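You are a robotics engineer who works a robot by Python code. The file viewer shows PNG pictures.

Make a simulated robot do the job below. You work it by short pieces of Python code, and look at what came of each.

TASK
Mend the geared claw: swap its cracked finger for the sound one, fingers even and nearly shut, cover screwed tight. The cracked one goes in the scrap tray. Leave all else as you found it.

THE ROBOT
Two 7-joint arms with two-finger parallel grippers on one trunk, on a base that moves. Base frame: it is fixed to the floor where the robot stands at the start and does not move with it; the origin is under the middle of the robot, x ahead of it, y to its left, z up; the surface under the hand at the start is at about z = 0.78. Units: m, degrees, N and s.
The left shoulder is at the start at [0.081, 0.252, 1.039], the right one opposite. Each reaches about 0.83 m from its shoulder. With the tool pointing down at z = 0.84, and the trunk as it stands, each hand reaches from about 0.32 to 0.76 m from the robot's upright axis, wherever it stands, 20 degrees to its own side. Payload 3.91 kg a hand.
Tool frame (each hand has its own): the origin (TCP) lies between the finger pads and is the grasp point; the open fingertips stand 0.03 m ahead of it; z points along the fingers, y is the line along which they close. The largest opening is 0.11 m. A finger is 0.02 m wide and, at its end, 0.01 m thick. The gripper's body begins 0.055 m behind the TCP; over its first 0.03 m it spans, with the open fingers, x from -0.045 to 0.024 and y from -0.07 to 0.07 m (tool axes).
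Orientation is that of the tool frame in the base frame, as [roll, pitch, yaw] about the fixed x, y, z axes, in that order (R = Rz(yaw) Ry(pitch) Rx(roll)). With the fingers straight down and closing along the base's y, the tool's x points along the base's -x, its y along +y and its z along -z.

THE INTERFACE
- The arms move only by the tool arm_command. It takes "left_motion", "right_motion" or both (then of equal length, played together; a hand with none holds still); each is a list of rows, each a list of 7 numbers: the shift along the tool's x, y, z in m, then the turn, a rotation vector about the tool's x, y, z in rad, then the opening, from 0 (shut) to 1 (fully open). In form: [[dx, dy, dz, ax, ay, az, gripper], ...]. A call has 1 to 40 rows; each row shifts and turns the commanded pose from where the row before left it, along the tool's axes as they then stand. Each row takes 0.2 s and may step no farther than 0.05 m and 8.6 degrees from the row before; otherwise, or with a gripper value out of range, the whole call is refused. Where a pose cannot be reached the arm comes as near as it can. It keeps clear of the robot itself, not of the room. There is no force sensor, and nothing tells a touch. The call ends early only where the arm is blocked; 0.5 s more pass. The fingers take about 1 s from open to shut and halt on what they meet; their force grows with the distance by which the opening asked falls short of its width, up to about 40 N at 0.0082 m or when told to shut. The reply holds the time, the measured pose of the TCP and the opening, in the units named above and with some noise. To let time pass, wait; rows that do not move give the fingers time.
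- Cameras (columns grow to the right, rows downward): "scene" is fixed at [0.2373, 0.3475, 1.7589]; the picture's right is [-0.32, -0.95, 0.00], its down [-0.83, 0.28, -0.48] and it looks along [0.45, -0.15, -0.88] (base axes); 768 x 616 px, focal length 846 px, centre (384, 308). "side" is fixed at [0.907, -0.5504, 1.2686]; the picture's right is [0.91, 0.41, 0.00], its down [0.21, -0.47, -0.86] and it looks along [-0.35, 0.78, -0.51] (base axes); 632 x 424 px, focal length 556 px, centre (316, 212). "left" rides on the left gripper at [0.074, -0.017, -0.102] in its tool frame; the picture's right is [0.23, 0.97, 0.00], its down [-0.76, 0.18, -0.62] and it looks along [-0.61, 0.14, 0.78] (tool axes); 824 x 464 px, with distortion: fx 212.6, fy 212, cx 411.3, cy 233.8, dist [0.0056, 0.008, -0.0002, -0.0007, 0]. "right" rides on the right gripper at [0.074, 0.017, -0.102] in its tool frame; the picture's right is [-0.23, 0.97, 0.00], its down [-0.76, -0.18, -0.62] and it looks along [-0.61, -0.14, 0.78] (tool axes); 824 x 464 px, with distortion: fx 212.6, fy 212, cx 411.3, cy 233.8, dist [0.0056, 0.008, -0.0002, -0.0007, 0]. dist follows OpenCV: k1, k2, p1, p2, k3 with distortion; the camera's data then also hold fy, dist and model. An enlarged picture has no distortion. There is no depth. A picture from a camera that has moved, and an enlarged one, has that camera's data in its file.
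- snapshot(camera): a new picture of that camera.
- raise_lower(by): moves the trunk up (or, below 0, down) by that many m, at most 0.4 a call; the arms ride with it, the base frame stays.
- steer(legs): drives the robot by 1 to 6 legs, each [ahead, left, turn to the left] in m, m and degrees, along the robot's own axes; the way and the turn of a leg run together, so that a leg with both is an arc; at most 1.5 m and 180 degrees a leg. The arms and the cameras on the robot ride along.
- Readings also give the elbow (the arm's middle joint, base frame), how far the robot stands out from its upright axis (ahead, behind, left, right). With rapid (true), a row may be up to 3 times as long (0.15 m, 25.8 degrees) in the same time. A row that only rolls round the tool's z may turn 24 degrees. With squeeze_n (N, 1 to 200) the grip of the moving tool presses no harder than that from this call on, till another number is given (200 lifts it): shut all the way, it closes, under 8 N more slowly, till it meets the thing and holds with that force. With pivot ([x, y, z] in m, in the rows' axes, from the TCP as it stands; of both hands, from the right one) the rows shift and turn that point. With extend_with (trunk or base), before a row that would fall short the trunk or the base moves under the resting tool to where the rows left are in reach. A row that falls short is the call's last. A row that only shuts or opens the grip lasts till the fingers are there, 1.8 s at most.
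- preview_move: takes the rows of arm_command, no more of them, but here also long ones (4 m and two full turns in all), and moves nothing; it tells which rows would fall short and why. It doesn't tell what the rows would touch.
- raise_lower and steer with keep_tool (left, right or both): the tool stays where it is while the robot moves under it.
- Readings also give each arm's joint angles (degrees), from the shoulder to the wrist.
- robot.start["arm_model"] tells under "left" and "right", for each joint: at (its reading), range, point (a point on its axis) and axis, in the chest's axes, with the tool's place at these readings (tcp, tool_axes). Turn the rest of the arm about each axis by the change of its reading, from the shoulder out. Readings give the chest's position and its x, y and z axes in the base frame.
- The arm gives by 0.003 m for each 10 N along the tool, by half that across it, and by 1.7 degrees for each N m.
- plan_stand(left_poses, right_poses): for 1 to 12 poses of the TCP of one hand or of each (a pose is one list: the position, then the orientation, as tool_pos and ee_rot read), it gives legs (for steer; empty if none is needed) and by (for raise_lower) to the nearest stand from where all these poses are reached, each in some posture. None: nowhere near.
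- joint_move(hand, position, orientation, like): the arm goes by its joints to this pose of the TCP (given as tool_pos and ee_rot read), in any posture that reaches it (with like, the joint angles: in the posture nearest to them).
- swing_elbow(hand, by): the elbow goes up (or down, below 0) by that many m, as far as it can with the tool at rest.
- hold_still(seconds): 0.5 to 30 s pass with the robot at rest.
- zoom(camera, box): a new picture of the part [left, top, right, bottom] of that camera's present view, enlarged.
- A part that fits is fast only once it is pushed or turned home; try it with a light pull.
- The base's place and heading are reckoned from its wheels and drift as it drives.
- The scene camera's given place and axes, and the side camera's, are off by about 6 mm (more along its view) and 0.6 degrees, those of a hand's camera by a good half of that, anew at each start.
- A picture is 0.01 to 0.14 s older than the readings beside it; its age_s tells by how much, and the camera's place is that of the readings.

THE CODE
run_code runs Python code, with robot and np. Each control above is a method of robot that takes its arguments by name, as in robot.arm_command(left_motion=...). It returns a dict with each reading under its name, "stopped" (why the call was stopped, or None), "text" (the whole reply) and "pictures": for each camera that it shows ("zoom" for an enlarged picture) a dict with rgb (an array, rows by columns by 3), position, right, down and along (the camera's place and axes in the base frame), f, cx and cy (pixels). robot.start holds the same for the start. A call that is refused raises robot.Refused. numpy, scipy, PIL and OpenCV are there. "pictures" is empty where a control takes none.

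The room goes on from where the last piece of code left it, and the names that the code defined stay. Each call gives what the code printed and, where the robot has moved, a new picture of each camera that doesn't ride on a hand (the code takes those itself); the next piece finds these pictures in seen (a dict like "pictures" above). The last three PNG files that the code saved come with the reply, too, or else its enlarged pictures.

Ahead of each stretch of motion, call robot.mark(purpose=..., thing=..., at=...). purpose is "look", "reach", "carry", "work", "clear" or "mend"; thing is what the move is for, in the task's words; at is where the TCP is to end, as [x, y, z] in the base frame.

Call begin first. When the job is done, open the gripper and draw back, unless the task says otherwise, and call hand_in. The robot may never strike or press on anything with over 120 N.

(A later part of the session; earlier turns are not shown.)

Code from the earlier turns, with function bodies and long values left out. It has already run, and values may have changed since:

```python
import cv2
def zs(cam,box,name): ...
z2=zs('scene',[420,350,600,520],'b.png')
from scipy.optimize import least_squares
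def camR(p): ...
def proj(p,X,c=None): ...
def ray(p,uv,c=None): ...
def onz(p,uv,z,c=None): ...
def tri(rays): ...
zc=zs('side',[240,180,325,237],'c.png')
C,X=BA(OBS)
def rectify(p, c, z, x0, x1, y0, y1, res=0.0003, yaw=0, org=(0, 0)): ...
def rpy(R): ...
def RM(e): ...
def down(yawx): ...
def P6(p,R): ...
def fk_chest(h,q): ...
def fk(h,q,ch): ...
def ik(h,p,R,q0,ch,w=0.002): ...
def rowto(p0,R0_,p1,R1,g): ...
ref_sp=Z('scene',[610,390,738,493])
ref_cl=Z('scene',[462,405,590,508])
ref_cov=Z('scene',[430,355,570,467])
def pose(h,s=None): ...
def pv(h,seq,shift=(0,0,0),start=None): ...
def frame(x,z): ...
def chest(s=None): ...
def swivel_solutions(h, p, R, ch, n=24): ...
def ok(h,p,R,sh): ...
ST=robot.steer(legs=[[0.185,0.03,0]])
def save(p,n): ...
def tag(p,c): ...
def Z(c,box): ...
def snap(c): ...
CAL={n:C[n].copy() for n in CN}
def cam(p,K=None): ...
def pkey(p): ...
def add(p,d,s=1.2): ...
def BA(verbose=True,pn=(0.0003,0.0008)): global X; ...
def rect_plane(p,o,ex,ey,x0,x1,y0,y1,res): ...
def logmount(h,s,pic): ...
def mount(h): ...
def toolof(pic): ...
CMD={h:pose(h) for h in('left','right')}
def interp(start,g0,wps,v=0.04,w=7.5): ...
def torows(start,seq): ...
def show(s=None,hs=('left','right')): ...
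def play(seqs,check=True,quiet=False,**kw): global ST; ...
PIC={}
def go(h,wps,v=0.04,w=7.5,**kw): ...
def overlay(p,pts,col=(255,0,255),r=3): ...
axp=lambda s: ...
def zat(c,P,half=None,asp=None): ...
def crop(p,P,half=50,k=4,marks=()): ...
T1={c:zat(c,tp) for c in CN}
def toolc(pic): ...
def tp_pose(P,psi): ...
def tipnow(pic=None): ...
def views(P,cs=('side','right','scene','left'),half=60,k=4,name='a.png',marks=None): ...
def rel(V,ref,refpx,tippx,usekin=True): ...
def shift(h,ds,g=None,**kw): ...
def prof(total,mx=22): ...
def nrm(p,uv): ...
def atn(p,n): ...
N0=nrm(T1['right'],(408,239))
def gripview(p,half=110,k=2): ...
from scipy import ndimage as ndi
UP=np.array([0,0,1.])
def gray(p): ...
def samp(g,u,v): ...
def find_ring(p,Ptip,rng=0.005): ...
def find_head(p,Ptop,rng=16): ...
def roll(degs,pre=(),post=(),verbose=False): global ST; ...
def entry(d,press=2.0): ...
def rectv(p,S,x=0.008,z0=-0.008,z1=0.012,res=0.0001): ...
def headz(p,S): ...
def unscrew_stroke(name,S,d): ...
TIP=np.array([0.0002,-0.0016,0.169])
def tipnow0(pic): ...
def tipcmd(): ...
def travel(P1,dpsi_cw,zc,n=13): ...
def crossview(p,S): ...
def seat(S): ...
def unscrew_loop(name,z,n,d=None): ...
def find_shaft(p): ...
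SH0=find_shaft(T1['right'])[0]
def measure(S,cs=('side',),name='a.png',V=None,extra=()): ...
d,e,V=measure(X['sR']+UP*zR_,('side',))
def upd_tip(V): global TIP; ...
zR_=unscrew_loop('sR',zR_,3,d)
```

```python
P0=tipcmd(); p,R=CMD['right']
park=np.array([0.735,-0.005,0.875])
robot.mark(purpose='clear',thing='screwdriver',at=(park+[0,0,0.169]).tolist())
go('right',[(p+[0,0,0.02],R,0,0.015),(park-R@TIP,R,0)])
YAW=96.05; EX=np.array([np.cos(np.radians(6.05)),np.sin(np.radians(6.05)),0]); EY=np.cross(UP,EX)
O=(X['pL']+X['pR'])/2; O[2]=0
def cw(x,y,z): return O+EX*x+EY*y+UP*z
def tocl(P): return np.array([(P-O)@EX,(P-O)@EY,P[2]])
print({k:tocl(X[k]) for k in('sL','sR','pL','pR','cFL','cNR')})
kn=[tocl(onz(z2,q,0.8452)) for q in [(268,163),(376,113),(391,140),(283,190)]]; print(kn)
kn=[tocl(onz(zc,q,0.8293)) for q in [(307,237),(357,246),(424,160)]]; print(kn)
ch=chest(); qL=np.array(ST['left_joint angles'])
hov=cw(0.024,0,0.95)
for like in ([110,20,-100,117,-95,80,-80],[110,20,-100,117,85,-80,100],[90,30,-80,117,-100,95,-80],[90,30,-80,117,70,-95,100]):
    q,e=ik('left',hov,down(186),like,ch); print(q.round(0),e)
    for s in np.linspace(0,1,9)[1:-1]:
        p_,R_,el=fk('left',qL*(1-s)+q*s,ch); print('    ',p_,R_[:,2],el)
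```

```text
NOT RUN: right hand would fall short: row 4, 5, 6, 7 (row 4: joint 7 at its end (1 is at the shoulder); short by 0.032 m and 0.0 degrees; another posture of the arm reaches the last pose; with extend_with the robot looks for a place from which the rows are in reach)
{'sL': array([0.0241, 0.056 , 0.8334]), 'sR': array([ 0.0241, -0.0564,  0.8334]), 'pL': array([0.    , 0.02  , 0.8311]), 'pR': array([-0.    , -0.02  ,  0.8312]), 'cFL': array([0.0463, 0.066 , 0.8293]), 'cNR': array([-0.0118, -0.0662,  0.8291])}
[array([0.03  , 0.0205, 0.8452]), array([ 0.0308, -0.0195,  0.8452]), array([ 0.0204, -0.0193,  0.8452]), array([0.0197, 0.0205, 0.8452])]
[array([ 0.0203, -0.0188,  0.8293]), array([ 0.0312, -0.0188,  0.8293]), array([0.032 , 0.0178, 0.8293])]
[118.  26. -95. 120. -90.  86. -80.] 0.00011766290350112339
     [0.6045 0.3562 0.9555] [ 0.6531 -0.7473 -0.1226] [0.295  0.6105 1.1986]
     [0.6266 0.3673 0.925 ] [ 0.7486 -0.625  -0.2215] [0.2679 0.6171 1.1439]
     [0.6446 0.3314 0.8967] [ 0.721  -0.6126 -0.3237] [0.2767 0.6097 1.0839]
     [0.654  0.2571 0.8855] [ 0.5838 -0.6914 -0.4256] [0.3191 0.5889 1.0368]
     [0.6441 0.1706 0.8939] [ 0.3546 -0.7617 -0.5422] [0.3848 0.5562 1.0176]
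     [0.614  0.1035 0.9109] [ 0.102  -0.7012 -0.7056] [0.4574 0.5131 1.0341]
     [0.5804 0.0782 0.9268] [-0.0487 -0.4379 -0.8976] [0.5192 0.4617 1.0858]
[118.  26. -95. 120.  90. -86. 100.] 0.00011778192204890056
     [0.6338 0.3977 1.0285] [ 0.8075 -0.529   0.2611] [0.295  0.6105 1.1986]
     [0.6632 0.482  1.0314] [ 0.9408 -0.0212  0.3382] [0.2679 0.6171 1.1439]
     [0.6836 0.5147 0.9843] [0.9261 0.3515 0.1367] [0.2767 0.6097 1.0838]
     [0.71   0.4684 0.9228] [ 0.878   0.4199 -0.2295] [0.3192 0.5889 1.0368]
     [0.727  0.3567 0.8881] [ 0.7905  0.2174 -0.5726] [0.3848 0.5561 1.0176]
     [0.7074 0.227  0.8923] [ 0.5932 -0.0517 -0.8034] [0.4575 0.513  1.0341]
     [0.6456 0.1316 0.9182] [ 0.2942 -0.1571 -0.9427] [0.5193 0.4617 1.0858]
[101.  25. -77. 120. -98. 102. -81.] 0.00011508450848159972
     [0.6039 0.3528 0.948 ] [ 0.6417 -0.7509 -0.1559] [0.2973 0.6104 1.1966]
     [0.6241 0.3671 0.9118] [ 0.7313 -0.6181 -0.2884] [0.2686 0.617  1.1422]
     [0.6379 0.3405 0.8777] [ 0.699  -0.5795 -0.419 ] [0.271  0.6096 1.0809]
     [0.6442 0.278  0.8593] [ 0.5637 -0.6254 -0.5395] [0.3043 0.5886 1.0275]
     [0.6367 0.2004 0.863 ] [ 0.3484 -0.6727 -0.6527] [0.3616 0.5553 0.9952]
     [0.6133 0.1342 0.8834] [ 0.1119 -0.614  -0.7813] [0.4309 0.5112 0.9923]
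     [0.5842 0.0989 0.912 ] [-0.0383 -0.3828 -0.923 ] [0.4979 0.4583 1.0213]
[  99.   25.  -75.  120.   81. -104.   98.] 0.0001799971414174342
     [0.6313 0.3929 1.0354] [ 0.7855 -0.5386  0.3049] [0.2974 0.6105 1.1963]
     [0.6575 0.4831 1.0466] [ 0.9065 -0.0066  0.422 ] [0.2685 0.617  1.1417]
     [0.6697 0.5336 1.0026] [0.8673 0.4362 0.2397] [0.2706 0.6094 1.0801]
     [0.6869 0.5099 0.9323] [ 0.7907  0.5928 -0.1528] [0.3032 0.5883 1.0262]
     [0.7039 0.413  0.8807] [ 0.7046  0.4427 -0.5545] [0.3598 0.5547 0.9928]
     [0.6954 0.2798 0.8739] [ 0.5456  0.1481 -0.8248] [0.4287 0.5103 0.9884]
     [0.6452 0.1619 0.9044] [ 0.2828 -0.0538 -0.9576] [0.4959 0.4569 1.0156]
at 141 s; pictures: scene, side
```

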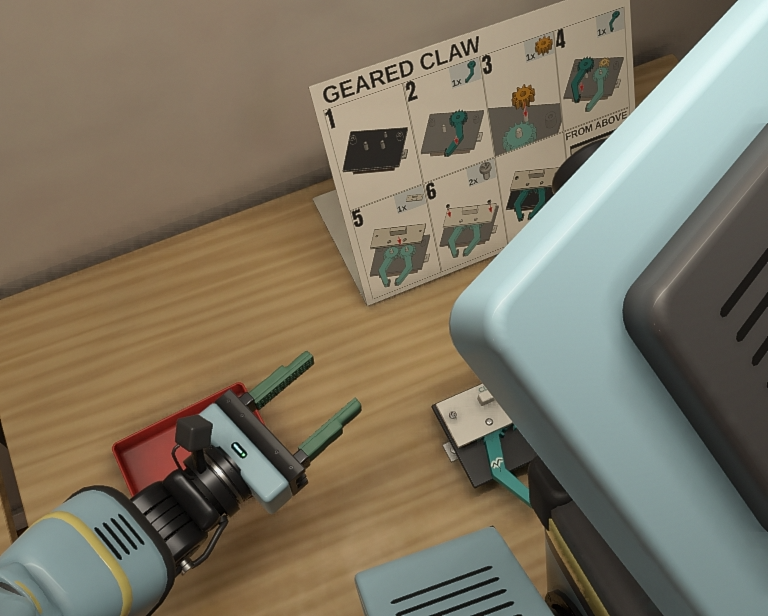

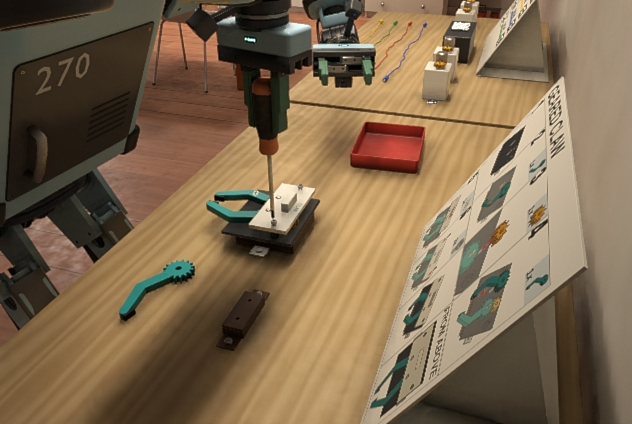

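```python
p,R=CMD['right']; Rp=down(225)
go('right',[(p+[0,0,0.02],R,0,0.015),(park-Rp@TIP,Rp,0)])
hov=cw(0.0245,0,0.965)
robot.mark(purpose='reach',thing='cover',at=cw(0.0245,0,0.862).tolist())
ST=robot.joint_move(hand='left',position=hov.tolist(),orientation=rpy(down(186.05)).tolist(),like=[118,26,-95,120,-90,86,-80])
CMD['left']=(hov,down(186.05)); PIC['left']=snap('left'); show(); save(PIC['left'],'a.png')
c1=zat('left',cw(0.015,0,0.83),half=100)
save(overlay(c1,[X[k] for k in('cFL','cFR','cNL','cNR','pL','pR')]+[X['sL']+UP*0.004,X['sR']+UP*0.004]),'b.png')
```

```text
right [ 0.735  -0.0047  1.0467] [-179.8, 0.0, -134.8] w 0.0289 q [128.9, 12.8, -95.4, 75.9, -76.8, 91.0, -162.4] err [-0.3 -0.   2.7] [-0.14 -0.14  0.2 ]
t 142.7 stopped None chest [0.2265, 0.0317, 1.1594]
left [0.5666 0.0962 0.9651] [179.9, -0.1, -173.9] w 0.0603 q [117.2, 26.4, -91.8, 119.9, -88.8, 88.3, -80.5] err [ 0.7 -0.8  0.1] [0.09 0.11 0.05]
right [ 0.7348 -0.0046  1.0468] [-179.8, 0.0, -134.7] w 0.0289 q [129.1, 12.7, -96.6, 75.9, -76.1, 90.0, -162.7] err [-0.5  0.1  2.8] [-0.14 -0.14  0.3 ]
t 148.4 stopped None chest [0.2249, 0.0313, 1.1615]
at 148 s; pictures: scene, side, a.png, b.png
```

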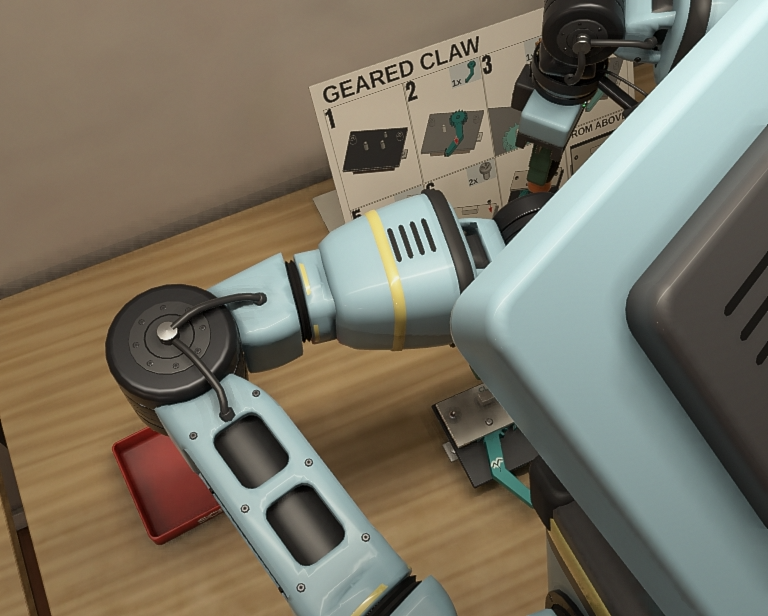

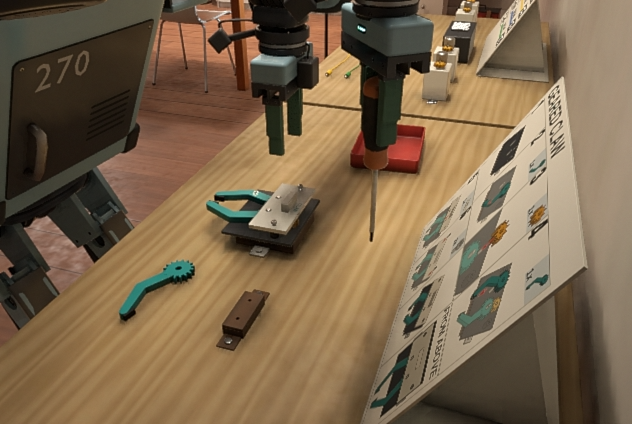

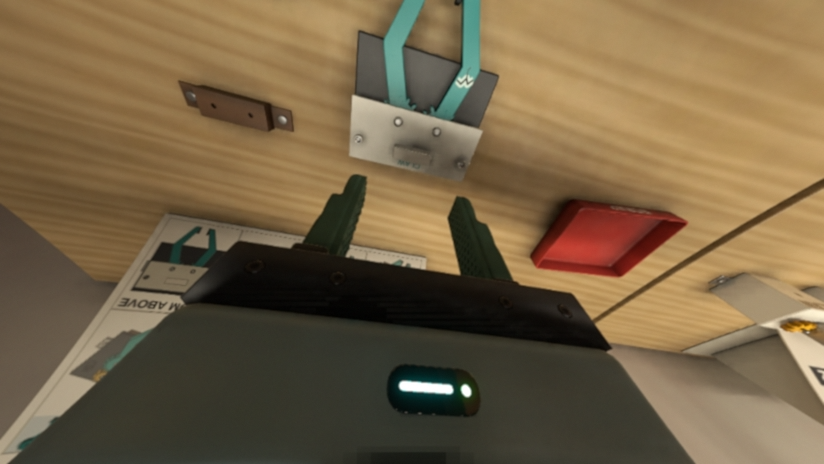

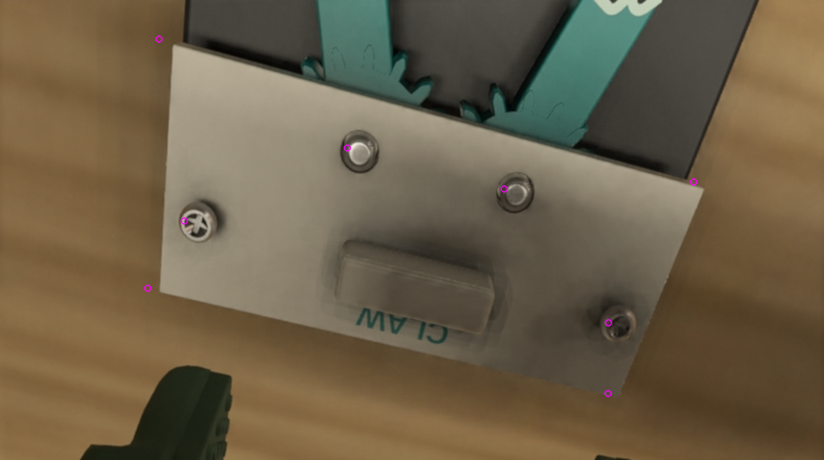

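```python
f1=Z('left',[325,155,495,250]); pl,Rl=toolof(f1); w=ST['left_gripper_width']
pts=[pl+Rl@np.array([x,sy*(w/2+t),z]) for x in(-0.01,0.01) for sy in(-1,1) for t,z in((0,0.03),(0.01,0.03),(0,0.0))]
save(overlay(f1,pts),'a.png')
f2=zat('side',pl+Rl[:,2]*0.02,half=53); save(overlay(f2,pts),'b.png')
print(mount('left')[0],mount('right')[0])
```

```text
[ 0.0735 -0.0173 -0.1023] [ 0.0748  0.0173 -0.102 ]
at 148 s; pictures: a.png, b.png
```

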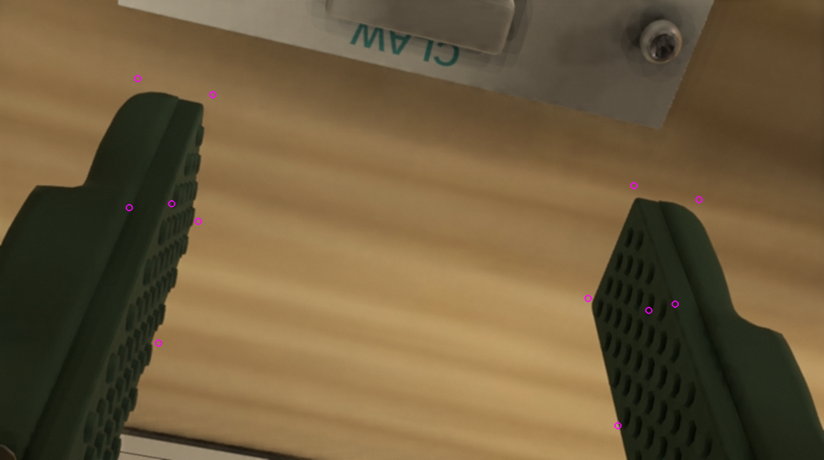

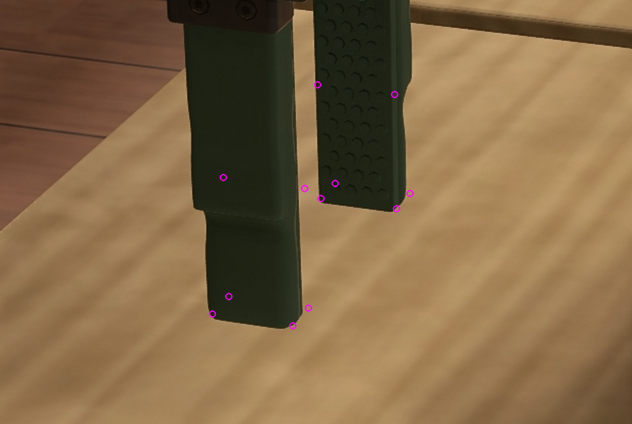

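```python
def locate(obs,verbose=True,rs=0.003,ps=0.004):
    """obs: list of (pic,[(P,uv),...]) from one hand pose -> tool pose in the map"""
    pic=obs[0][0]; key=pkey(pic)
    def f(e):
        K=dict(CAL); K[key]=e
        return np.concatenate([(proj(p,P,K)-np.array(uv))/1.0 for p,l in obs for P,uv in l]+[e[:3]/ps,e[3:]/rs])
    s=least_squares(f,np.zeros(6),x_scale=1e-3); CAL[key]=s.x
    if verbose: print('pose fix mm',(s.x[:3]*1000).round(2),'deg',np.degrees(s.x[3:]).round(2),'res',s.fun[:-6].round(1))
    return toolc(pic)
pl,Rl=locate([(c1,[(X['pR'],(359.5,153)),(X['pL'],(516,193.5)),(X['cNR'],(174,45)),(X['cNL'],(703,188)),(X['cFR'],(160,292)),(X['cFL'],(620,396))])])
print(tocl(pl),rpy(Rl))
CMD['left']=(pl,Rl)
KG=cw(0.0252,0.0,0.8625); RK=down(186.05)
go('left',[(KG+UP*0.03,RK,0.5,0.03),(KG,RK,0.48,0.012)])
c2=Z('left',[290,110,560,262]); save(overlay(c2,[X[k] for k in('cNL','cNR','pL','pR')]),'a.png')
s2=zat('side',cw(0.02,0,0.835),half=53); save(s2,'b.png')
```

```text
pose fix mm [-0.12 -3.23  0.46] deg [-0.05  0.02 -0.01] res [ 0.6  0.1 -0.1  0.2 -0.2  0.3  1.4 -1.3  0.3  0.1 -2.3  0.6]
[ 0.024  -0.002   0.9647] [-179.9753   -0.0727 -173.8301]
left [0.5663 0.0996 0.862 ] [179.8, 0.0, -174.3] w 0.0531 q [107.8, 26.0, -99.2, 117.5, -102.3, 82.3, -81.5] err [-0.3  2.5 -0.5] [ 0.2   0.02 -0.35]
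t 150.1 stopped None chest [0.2277, 0.0317, 1.1562]
at 150 s; pictures: scene, side, a.png, b.png
```

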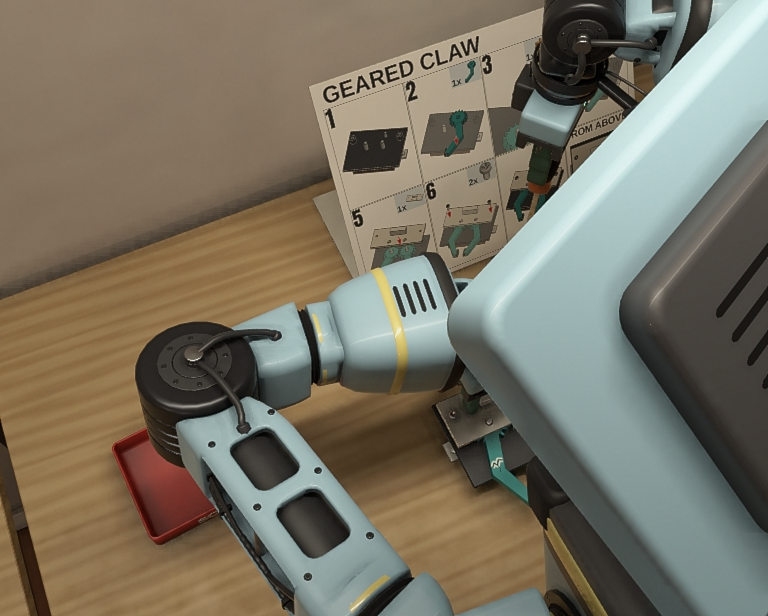

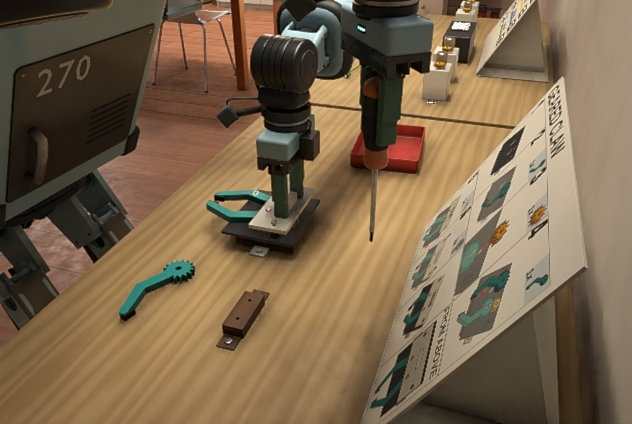

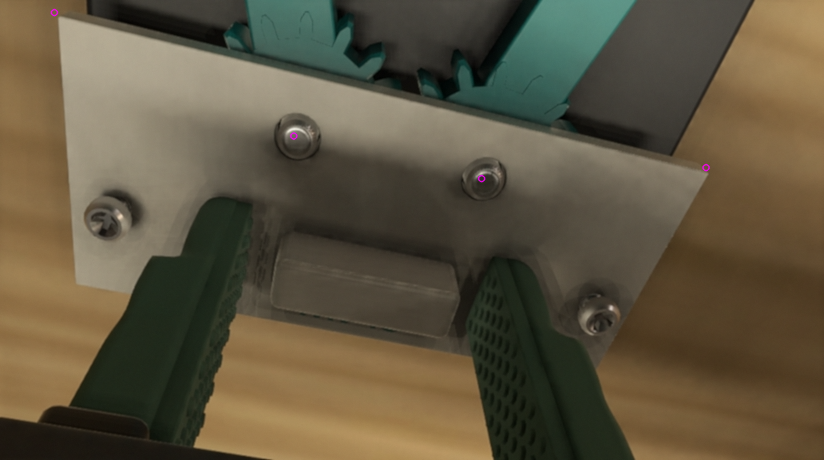

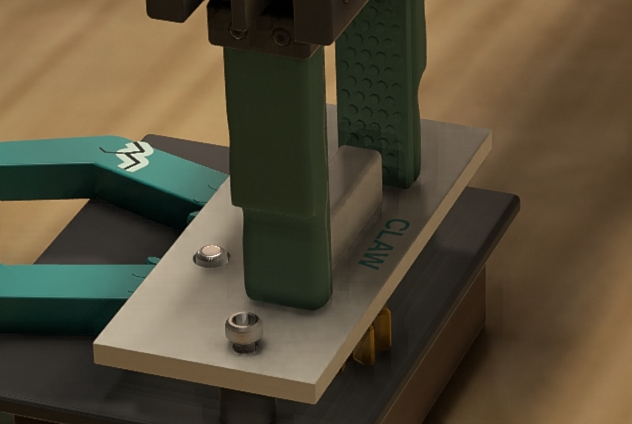

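```python
pl,Rl=locate([(c2,[(X['pR'],(297.5,138)),(X['pL'],(485,182)),(X['cNR'],(60,16)),(X['cNL'],(708,174)),(X['cFR'],(76,283))])])
print(tocl(pl),rpy(Rl))
dy=tocl(pl)[1]-0.0003; dvec=-EY*dy
p,R=CMD['left']
play({'left':[(p+dvec,R,0.44),(p+dvec,R,0.0),(p+dvec,R,0.0)]})
c3=Z('left',[290,110,560,262]); 
robot.mark(purpose='carry',thing='cover',at=[0.62,0.27,0.82])
shift('left',[(0,0,1.5),(0,0,3.5)])
c4=Z('left',[290,110,560,262]); s3=zat('side',cw(0.02,0,0.835),half=53); save(np.vstack([c3['rgb'],c4['rgb']]),'a.png'); save(s3,'b.png')
```

```text
pose fix mm [-0.49 -1.   -0.05] deg [-0.1  -0.03  0.23] res [ 0.2  1.3 -0.5  0.4  0.  -0.4  0.1 -1.5  0.   0.2]
[0.0248 0.0005 0.8604] [-179.9423   -0.1057 -174.066 ]
left [0.5671 0.1002 0.8625] [179.9, 0.0, -174.0] w 0.039 q [107.7, 26.1, -99.1, 117.5, -102.3, 82.3, -81.3] err [0.5 3.3 0. ] [ 0.1   0.01 -0.05]
t 151.3 stopped None chest [0.2278, 0.0317, 1.1562]
left [0.5647 0.0996 0.8638] [179.9, 0.1, -174.0] w 0.039 q [108.0, 26.1, -98.9, 117.9, -102.1, 82.5, -81.1] err [-1.9  2.7 -2.2] [ 0.11 -0.09 -0.05]
t 152.0 stopped None chest [0.2279, 0.0317, 1.1562]
at 152 s; pictures: scene, side, a.png, b.png
```

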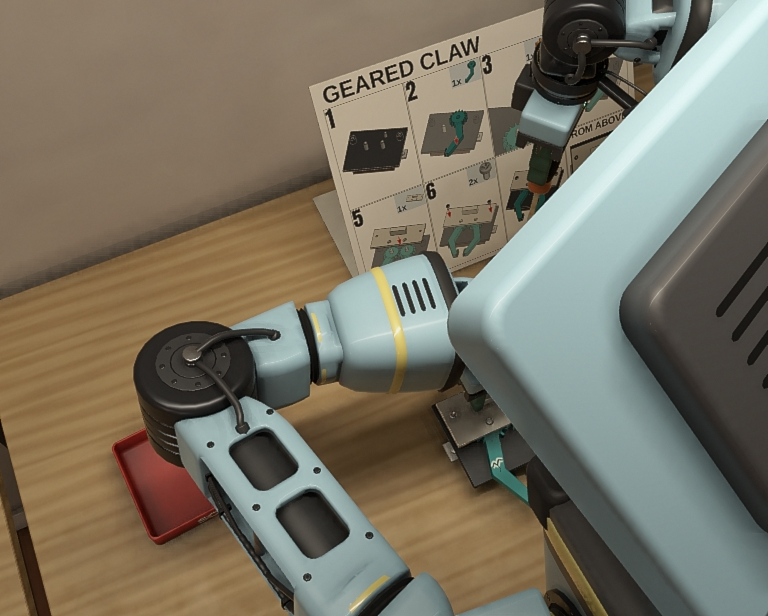

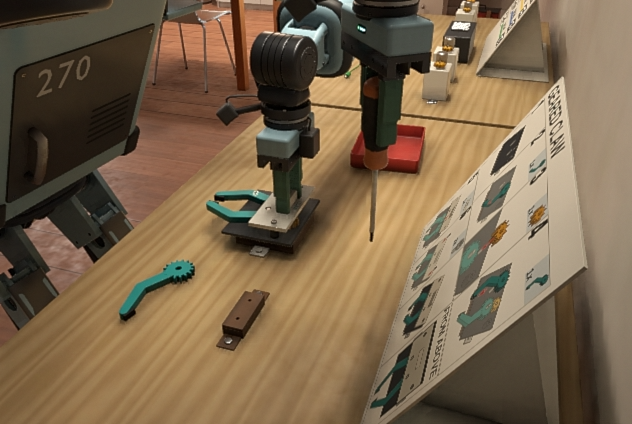

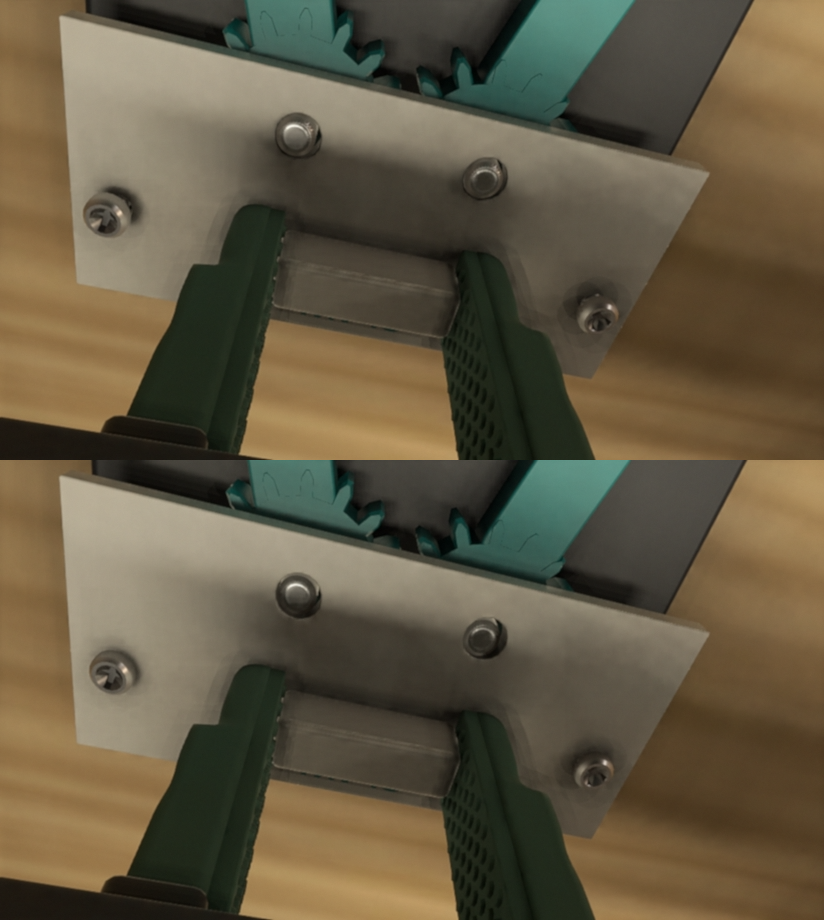

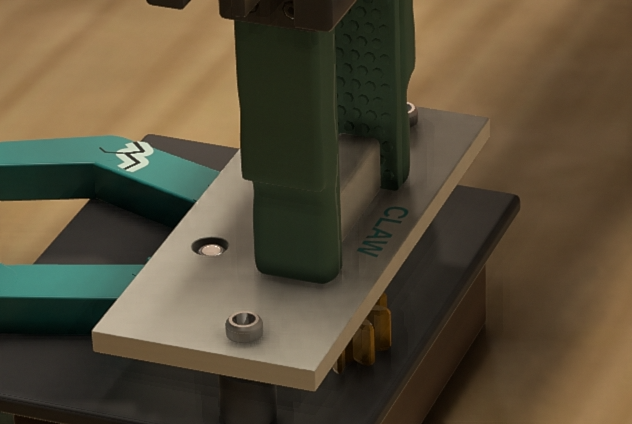

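```python
shift('left',[(0,0,1.5),(0,0,3.5)])
c5=Z('left',[290,110,560,262]); s4=zat('side',cw(0.02,0,0.835),half=53); save(c5,'a.png'); save(s4,'b.png')
```

```text
left [0.5681 0.0993 0.8701] [179.9, 0.0, -174.0] w 0.039 q [108.4, 26.1, -98.5, 117.9, -101.4, 82.9, -81.3] err [1.5 2.4 0.6] [ 0.1   0.01 -0.05]
t 152.7 stopped None chest [0.2278, 0.0317, 1.1562]
at 153 s; pictures: scene, side, a.png, b.png
```

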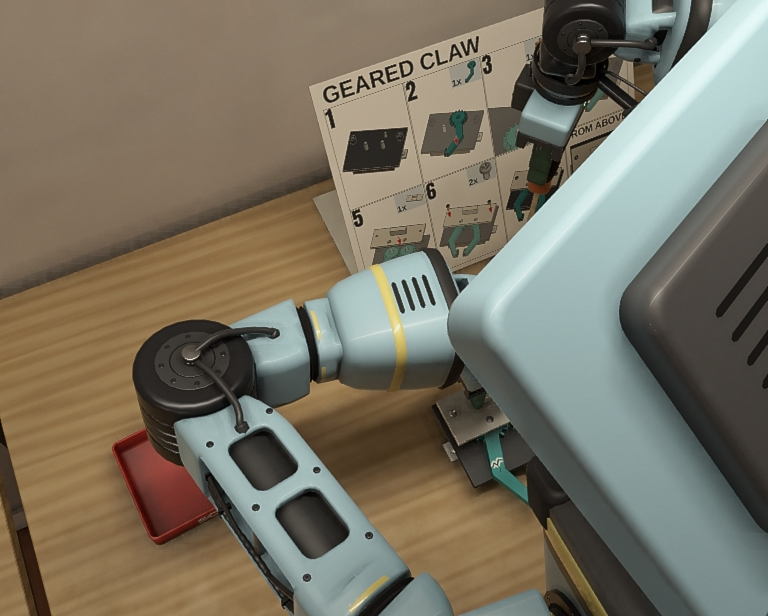

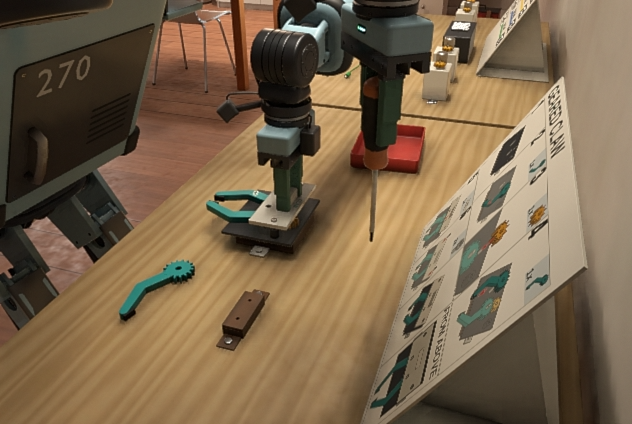

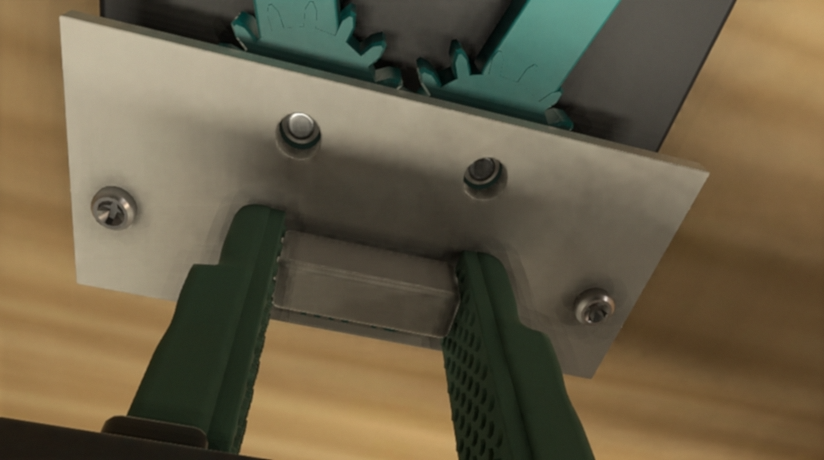

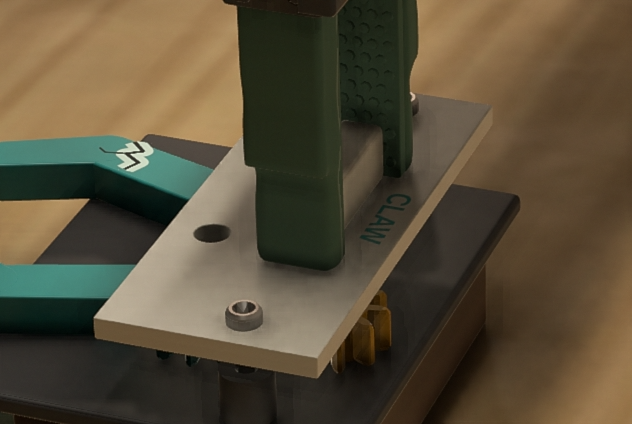

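```python
COVREF=(c3,s2)
p,R=CMD['left']; CP=np.array([0.668,0.205,0.8161])
go('left',[(p+UP*0.022,R,0,0.012),(np.array([0.64,0.175,0.885]),R,0,0.03),(CP+UP*0.05,R,0,0.025),(CP+UP*0.02,R,0,0.015)])
s5=zat('side',CP+UP*-0.02,half=70); save(s5,'a.png')
s6=zat('side',cw(0.0,0,0.82),half=53); save(s6,'b.png')
PIC['right']=snap('right'); save(PIC['right'],'c.png')
```

```text
left [0.6686 0.2063 0.8366] [179.8, 0.0, -174.0] w 0.039 q [107.8, 38.7, -98.2, 103.3, -99.9, 78.5, -108.0] err [0.6 1.3 0.5] [ 0.2   0.02 -0.05]
t 155.3 stopped None chest [0.2292, 0.0322, 1.1482]
at 155 s; pictures: scene, side, a.png, b.png, c.png
```

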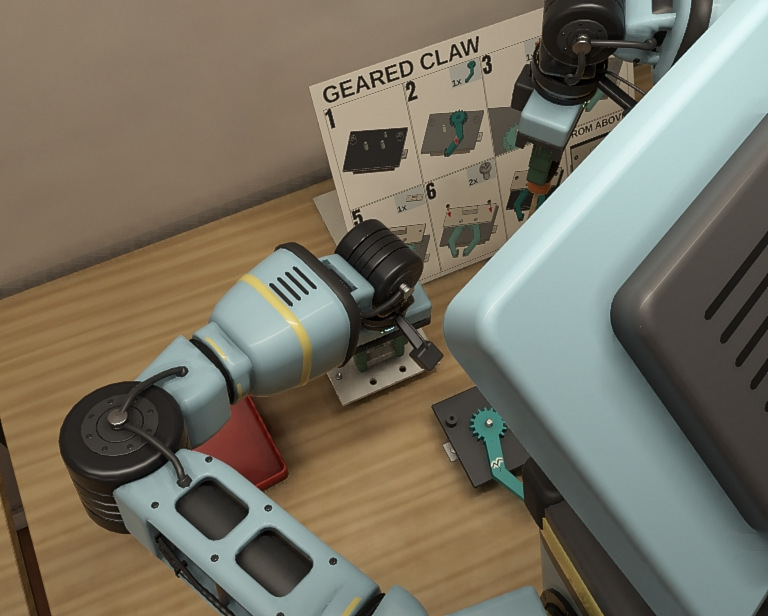

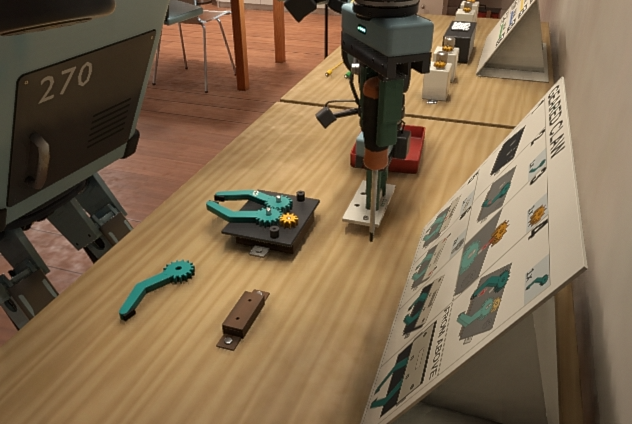

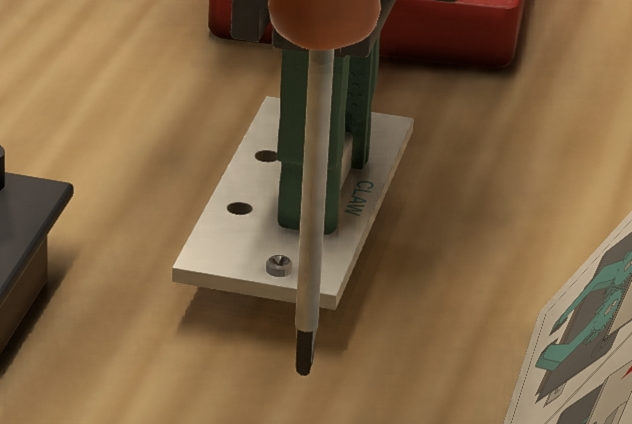

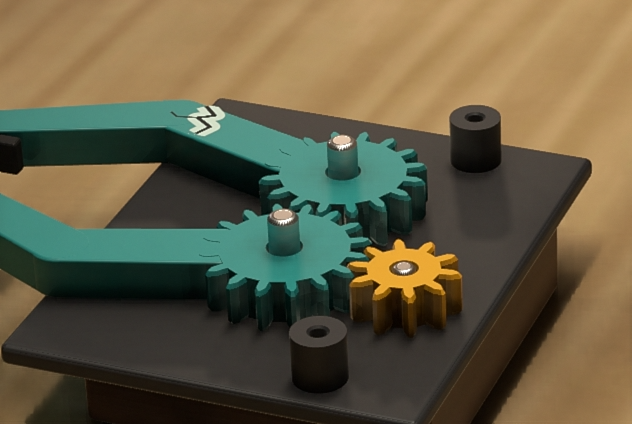

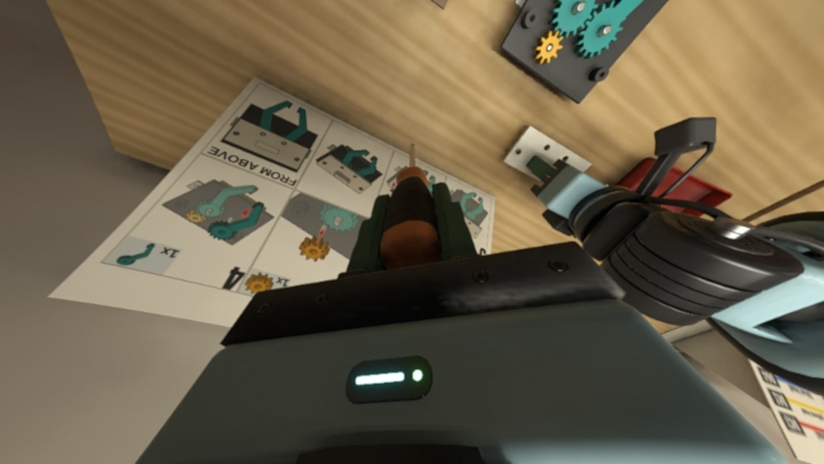

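```python
OPENREF={'side':s6,'right':zat('right',cw(0.0,0.0,0.82),half=70),'scene':zat('scene',cw(-0.02,0.02,0.82))}
shift('left',[(0,0,-5),(0,0,-11),(0,0,-14.5),(0,0,-16.5),(0,0,-18.2),(0,0,-19.6),(0,0,-20.6)])
c6=Z('left',[290,110,560,262]); save(c6,'a.png'); save(zat('side',CP-UP*0.03,half=53),'b.png'); save(OPENREF['right'],'c.png')
```

```text
left [0.6686 0.2061 0.8163] [179.9, 0.0, -174.0] w 0.039 q [105.8, 38.1, -99.0, 102.1, -101.8, 76.7, -108.1] err [0.6 1.1 0.8] [ 0.1   0.01 -0.05]
t 157.0 stopped None chest [0.2292, 0.0321, 1.1482]
at 157 s; pictures: scene, side, a.png, b.png, c.png
```

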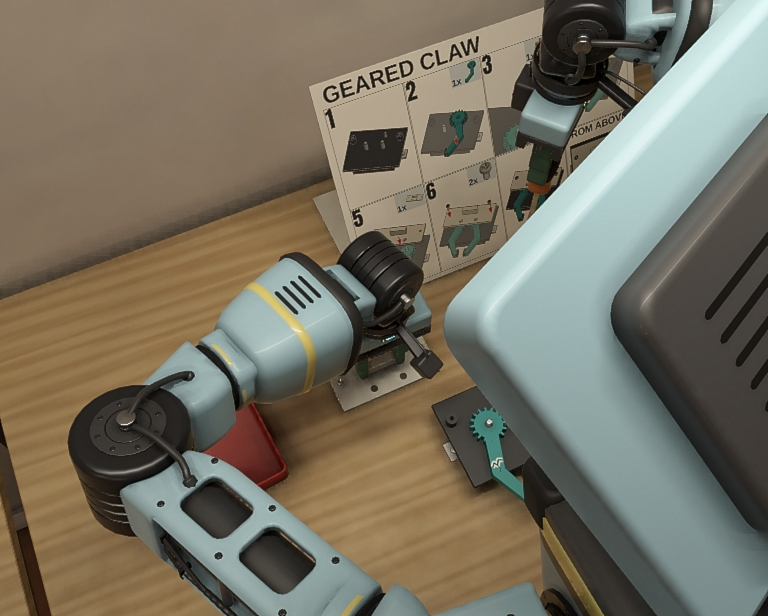

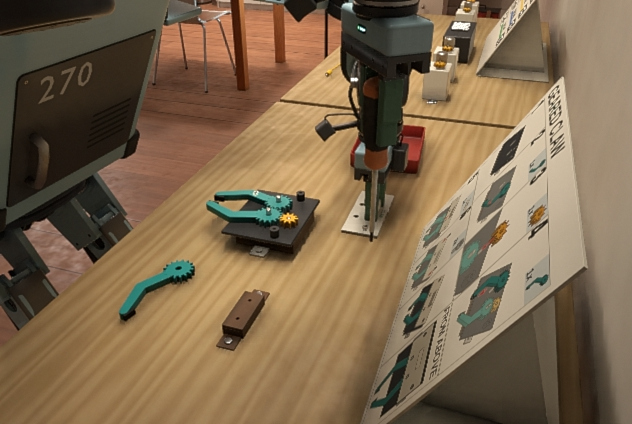

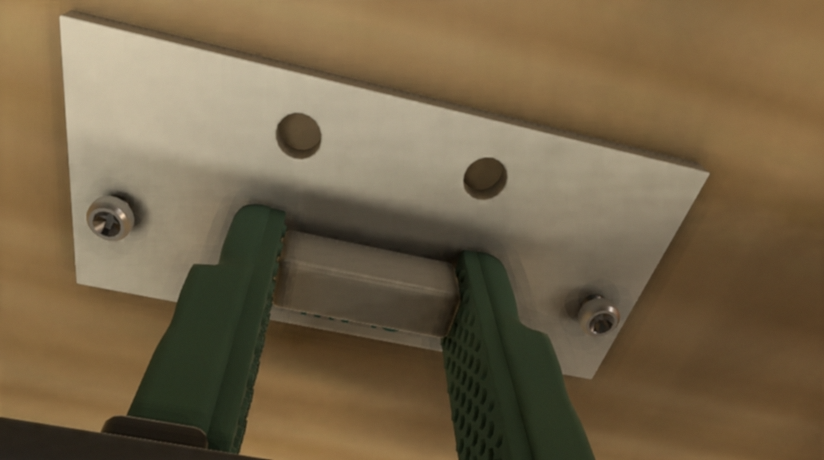

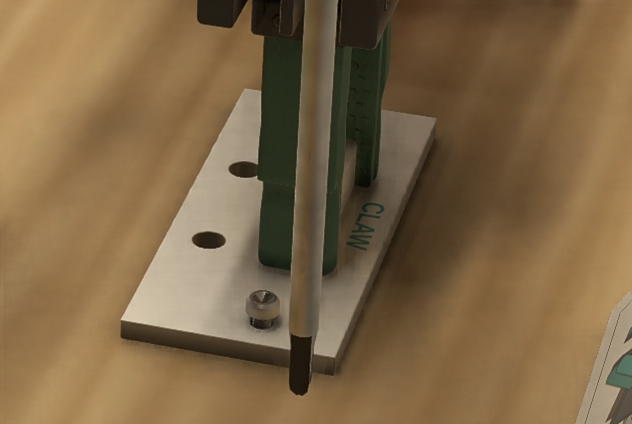

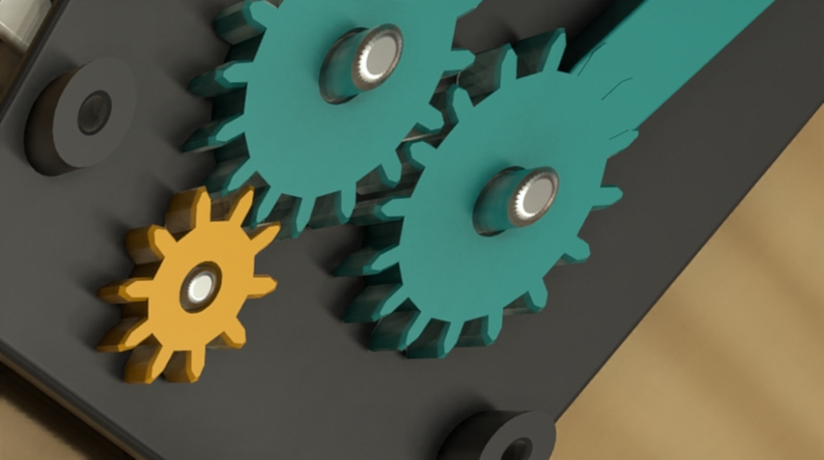

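```python
def topview(p,o,ex,z,x0,x1,y0,y1,res=0.0002):
    ey=np.cross(UP,ex); o=np.array([o[0],o[1],z]); return rect_plane(p,o,-ey,ex,-y1,-y0,x0,x1,res)
# height of gear top from the hole's centre in two views
G1=tri([ray(s6,(343,173)),ray(OPENREF['right'],(497,203))]); print(tocl(G1[0]),G1[1])
G2=tri([ray(s6,(284,248)),ray(OPENREF['right'],(343,66))]); print(tocl(G2[0]),G2[1])
PL=tri([ray(s6,(475,117)),ray(OPENREF['right'],(516,452))]); PR=tri([ray(s6,(318,331)),ray(OPENREF['right'],(94,111))]); print('posts',tocl(PL[0]),tocl(PR[0]),PL[1],PR[1])
a=topview(ref_cl,X['pL'],EX,0.8212,-0.12,0.03,-0.045,0.045); b=topview(OPENREF['scene'],X['pL'],EX,0.8212,-0.12,0.03,-0.045,0.045)
SPA=77.0
c=topview(ref_sp,X['sp'],np.array([np.cos(np.radians(SPA+6.05)),np.sin(np.radians(SPA+6.05)),0]),0.7902,-0.12,0.03,-0.045,0.045)
ims=[]
for im in(a,b,c):
    im=im.copy(); cv2.drawMarker(im,(225,150),(255,0,255),cv2.MARKER_CROSS,15,1); ims.append(im)
save(np.hstack(ims),'a.png')
```

```text
[-0.0004  0.0214  0.8205] [0.0002792573485923283, 0.000279257348592187]
[-0.0002 -0.0196  0.821 ] [0.00019391744395258904, 0.00019391744395261948]
posts [0.0235 0.0576 0.8225] [ 0.0237 -0.0553  0.8227] [1.3206708003793783e-05, 1.3206708003692937e-05] [3.4314094851936374e-05, 3.431409485204876e-05]
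at 157 s; pictures: a.png
```

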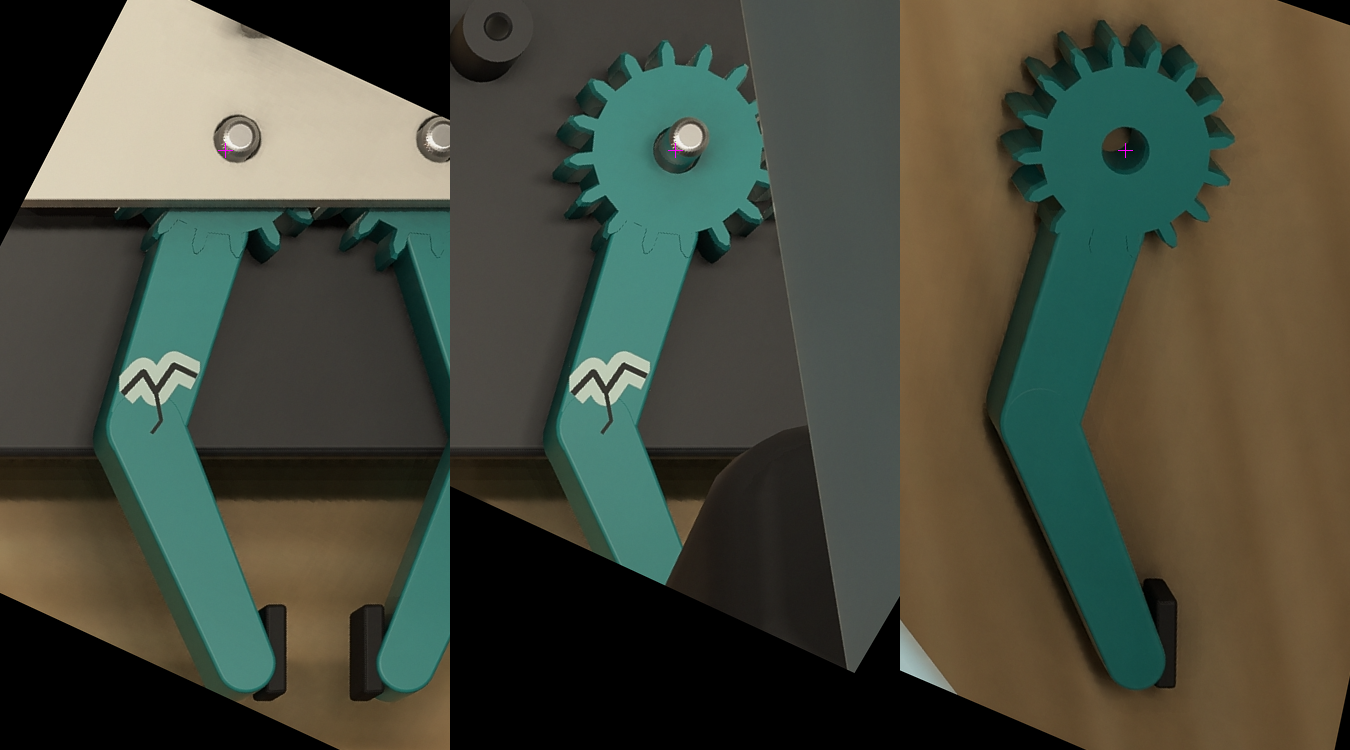

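```python
COVPOSE=(CMD['left'][0].copy(),CMD['left'][1].copy())
HF=186.05-16.3
def hdir(a): return np.array([np.cos(np.radians(a)),np.sin(np.radians(a)),0])
HC=X['pL']-EY*0.0005; FG=HC+hdir(HF)*0.039; FG[2]=0.8430; RF=down(HF)
robot.mark(purpose='reach',thing='cracked finger',at=FG.tolist())
p,R=CMD['left']
seq=[(p,R,0.49)]+interp(CMD['left'],0.49,[(p+UP*0.03,R,0.49,0.02),(p+[-0.02,-0.01,0.07],R,0.45),(FG+[0.02,0.01,0.05],RF,0.33),(FG+UP*0.028,RF,0.31,0.02)])
play({'left':seq})
c7=Z('left',[290,110,560,262]); save(overlay(c7,[X['pL'],X['pR'],PL[0],PR[0]]),'a.png'); save(PIC['left'],'b.png')
```

```text
left [0.5025 0.1215 0.8735] [179.9, 0.1, 169.8] w 0.0339 q [110.3, 30.1, -99.1, 133.2, -102.6, 84.9, -86.3] err [1.4 0.8 2.5] [ 0.08 -0.12  0.05]
t 160.0 stopped None chest [0.2283, 0.0312, 1.1455]
at 160 s; pictures: scene, side, a.png, b.png
```

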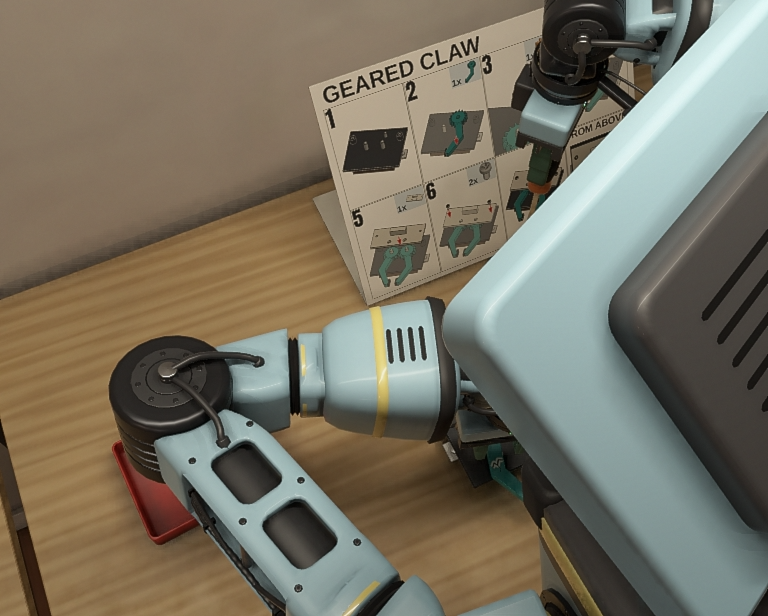

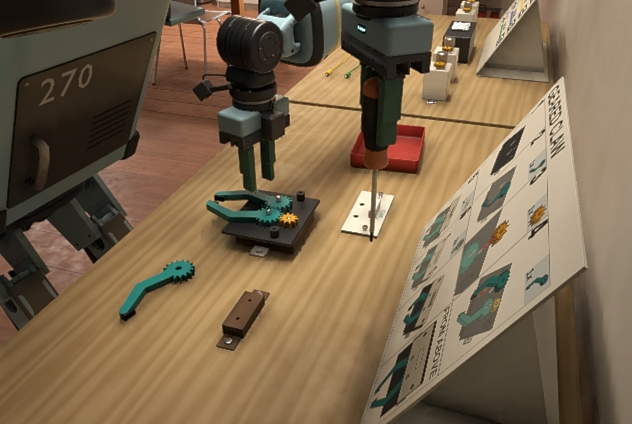

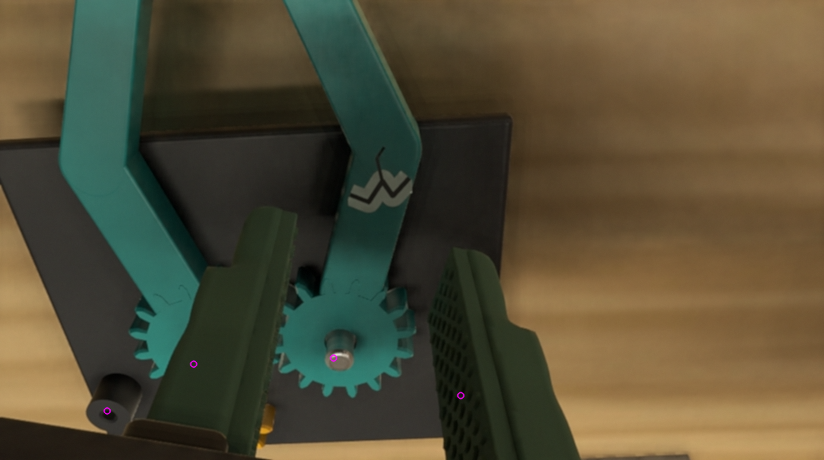

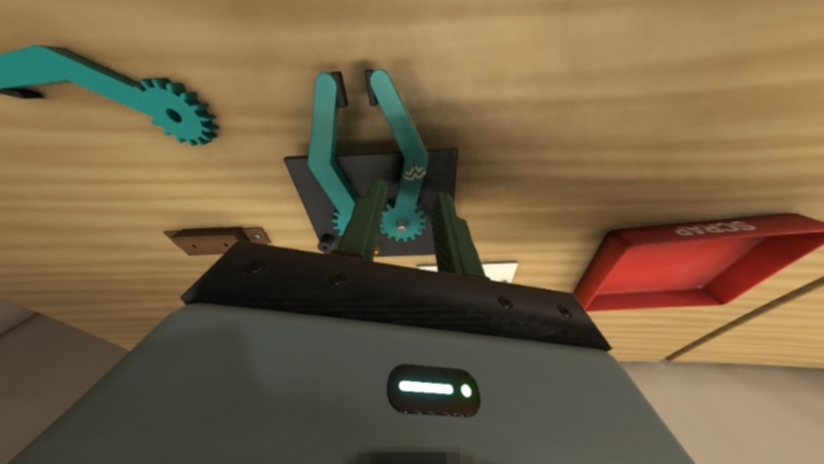

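```python
eL=cw(-0.0554,0.0274,0.8208); eR=onz(ref_cov,(648,513),0.8208); print(tocl(eR),tocl(onz(z2,(366,428),0.8208)),tocl(onz(z2,(522,358),0.8208)))
POSTR=cw(0.0241,-0.0562,0.8235);POSTL=cw(0.0241,0.0562,0.8235)
pl,Rl=locate([(c7,[(X['pL'],(339.5,362)),(POSTR,(107,411)),(eL,(353,152)),(eR,(126,167))])])
print((pl-CMD['left'][0])*1000,rpy(Rl))
CMD['left']=(pl,Rl)
go('left',[(FG+UP*0.012,RF,0.29,0.012),(FG,RF,0.28,0.008)])
c8=Z('left',[290,110,560,262]); s8=zat('side',FG-UP*0.022,half=53)
save(overlay(c8,[X['pL'],eL,eR]),'a.png'); save(s8,'b.png')
```

```text
[-0.0551 -0.0289  0.8208] [-0.0549  0.0277  0.8208] [-0.0555 -0.0286  0.8208]
pose fix mm [-1.59 -2.07  0.64] deg [-0.1  -0.05  0.35] res [-0.7 -1.8  2.5  2.8 -0.2  1.1 -1.1 -1.7]
[-0.6861 -0.0952  3.8534] [-179.8987    0.1897  170.1418]
left [0.5035 0.1236 0.8417] [-180.0, 0.0, 169.2] w 0.0314 q [106.8, 30.0, -102.2, 131.2, -107.9, 83.0, -87.6] err [ 2.4  2.9 -1.3] [-0.    0.   -0.55]
t 161.3 stopped None chest [0.2304, 0.0307, 1.1449]
at 161 s; pictures: scene, side, a.png, b.png
```

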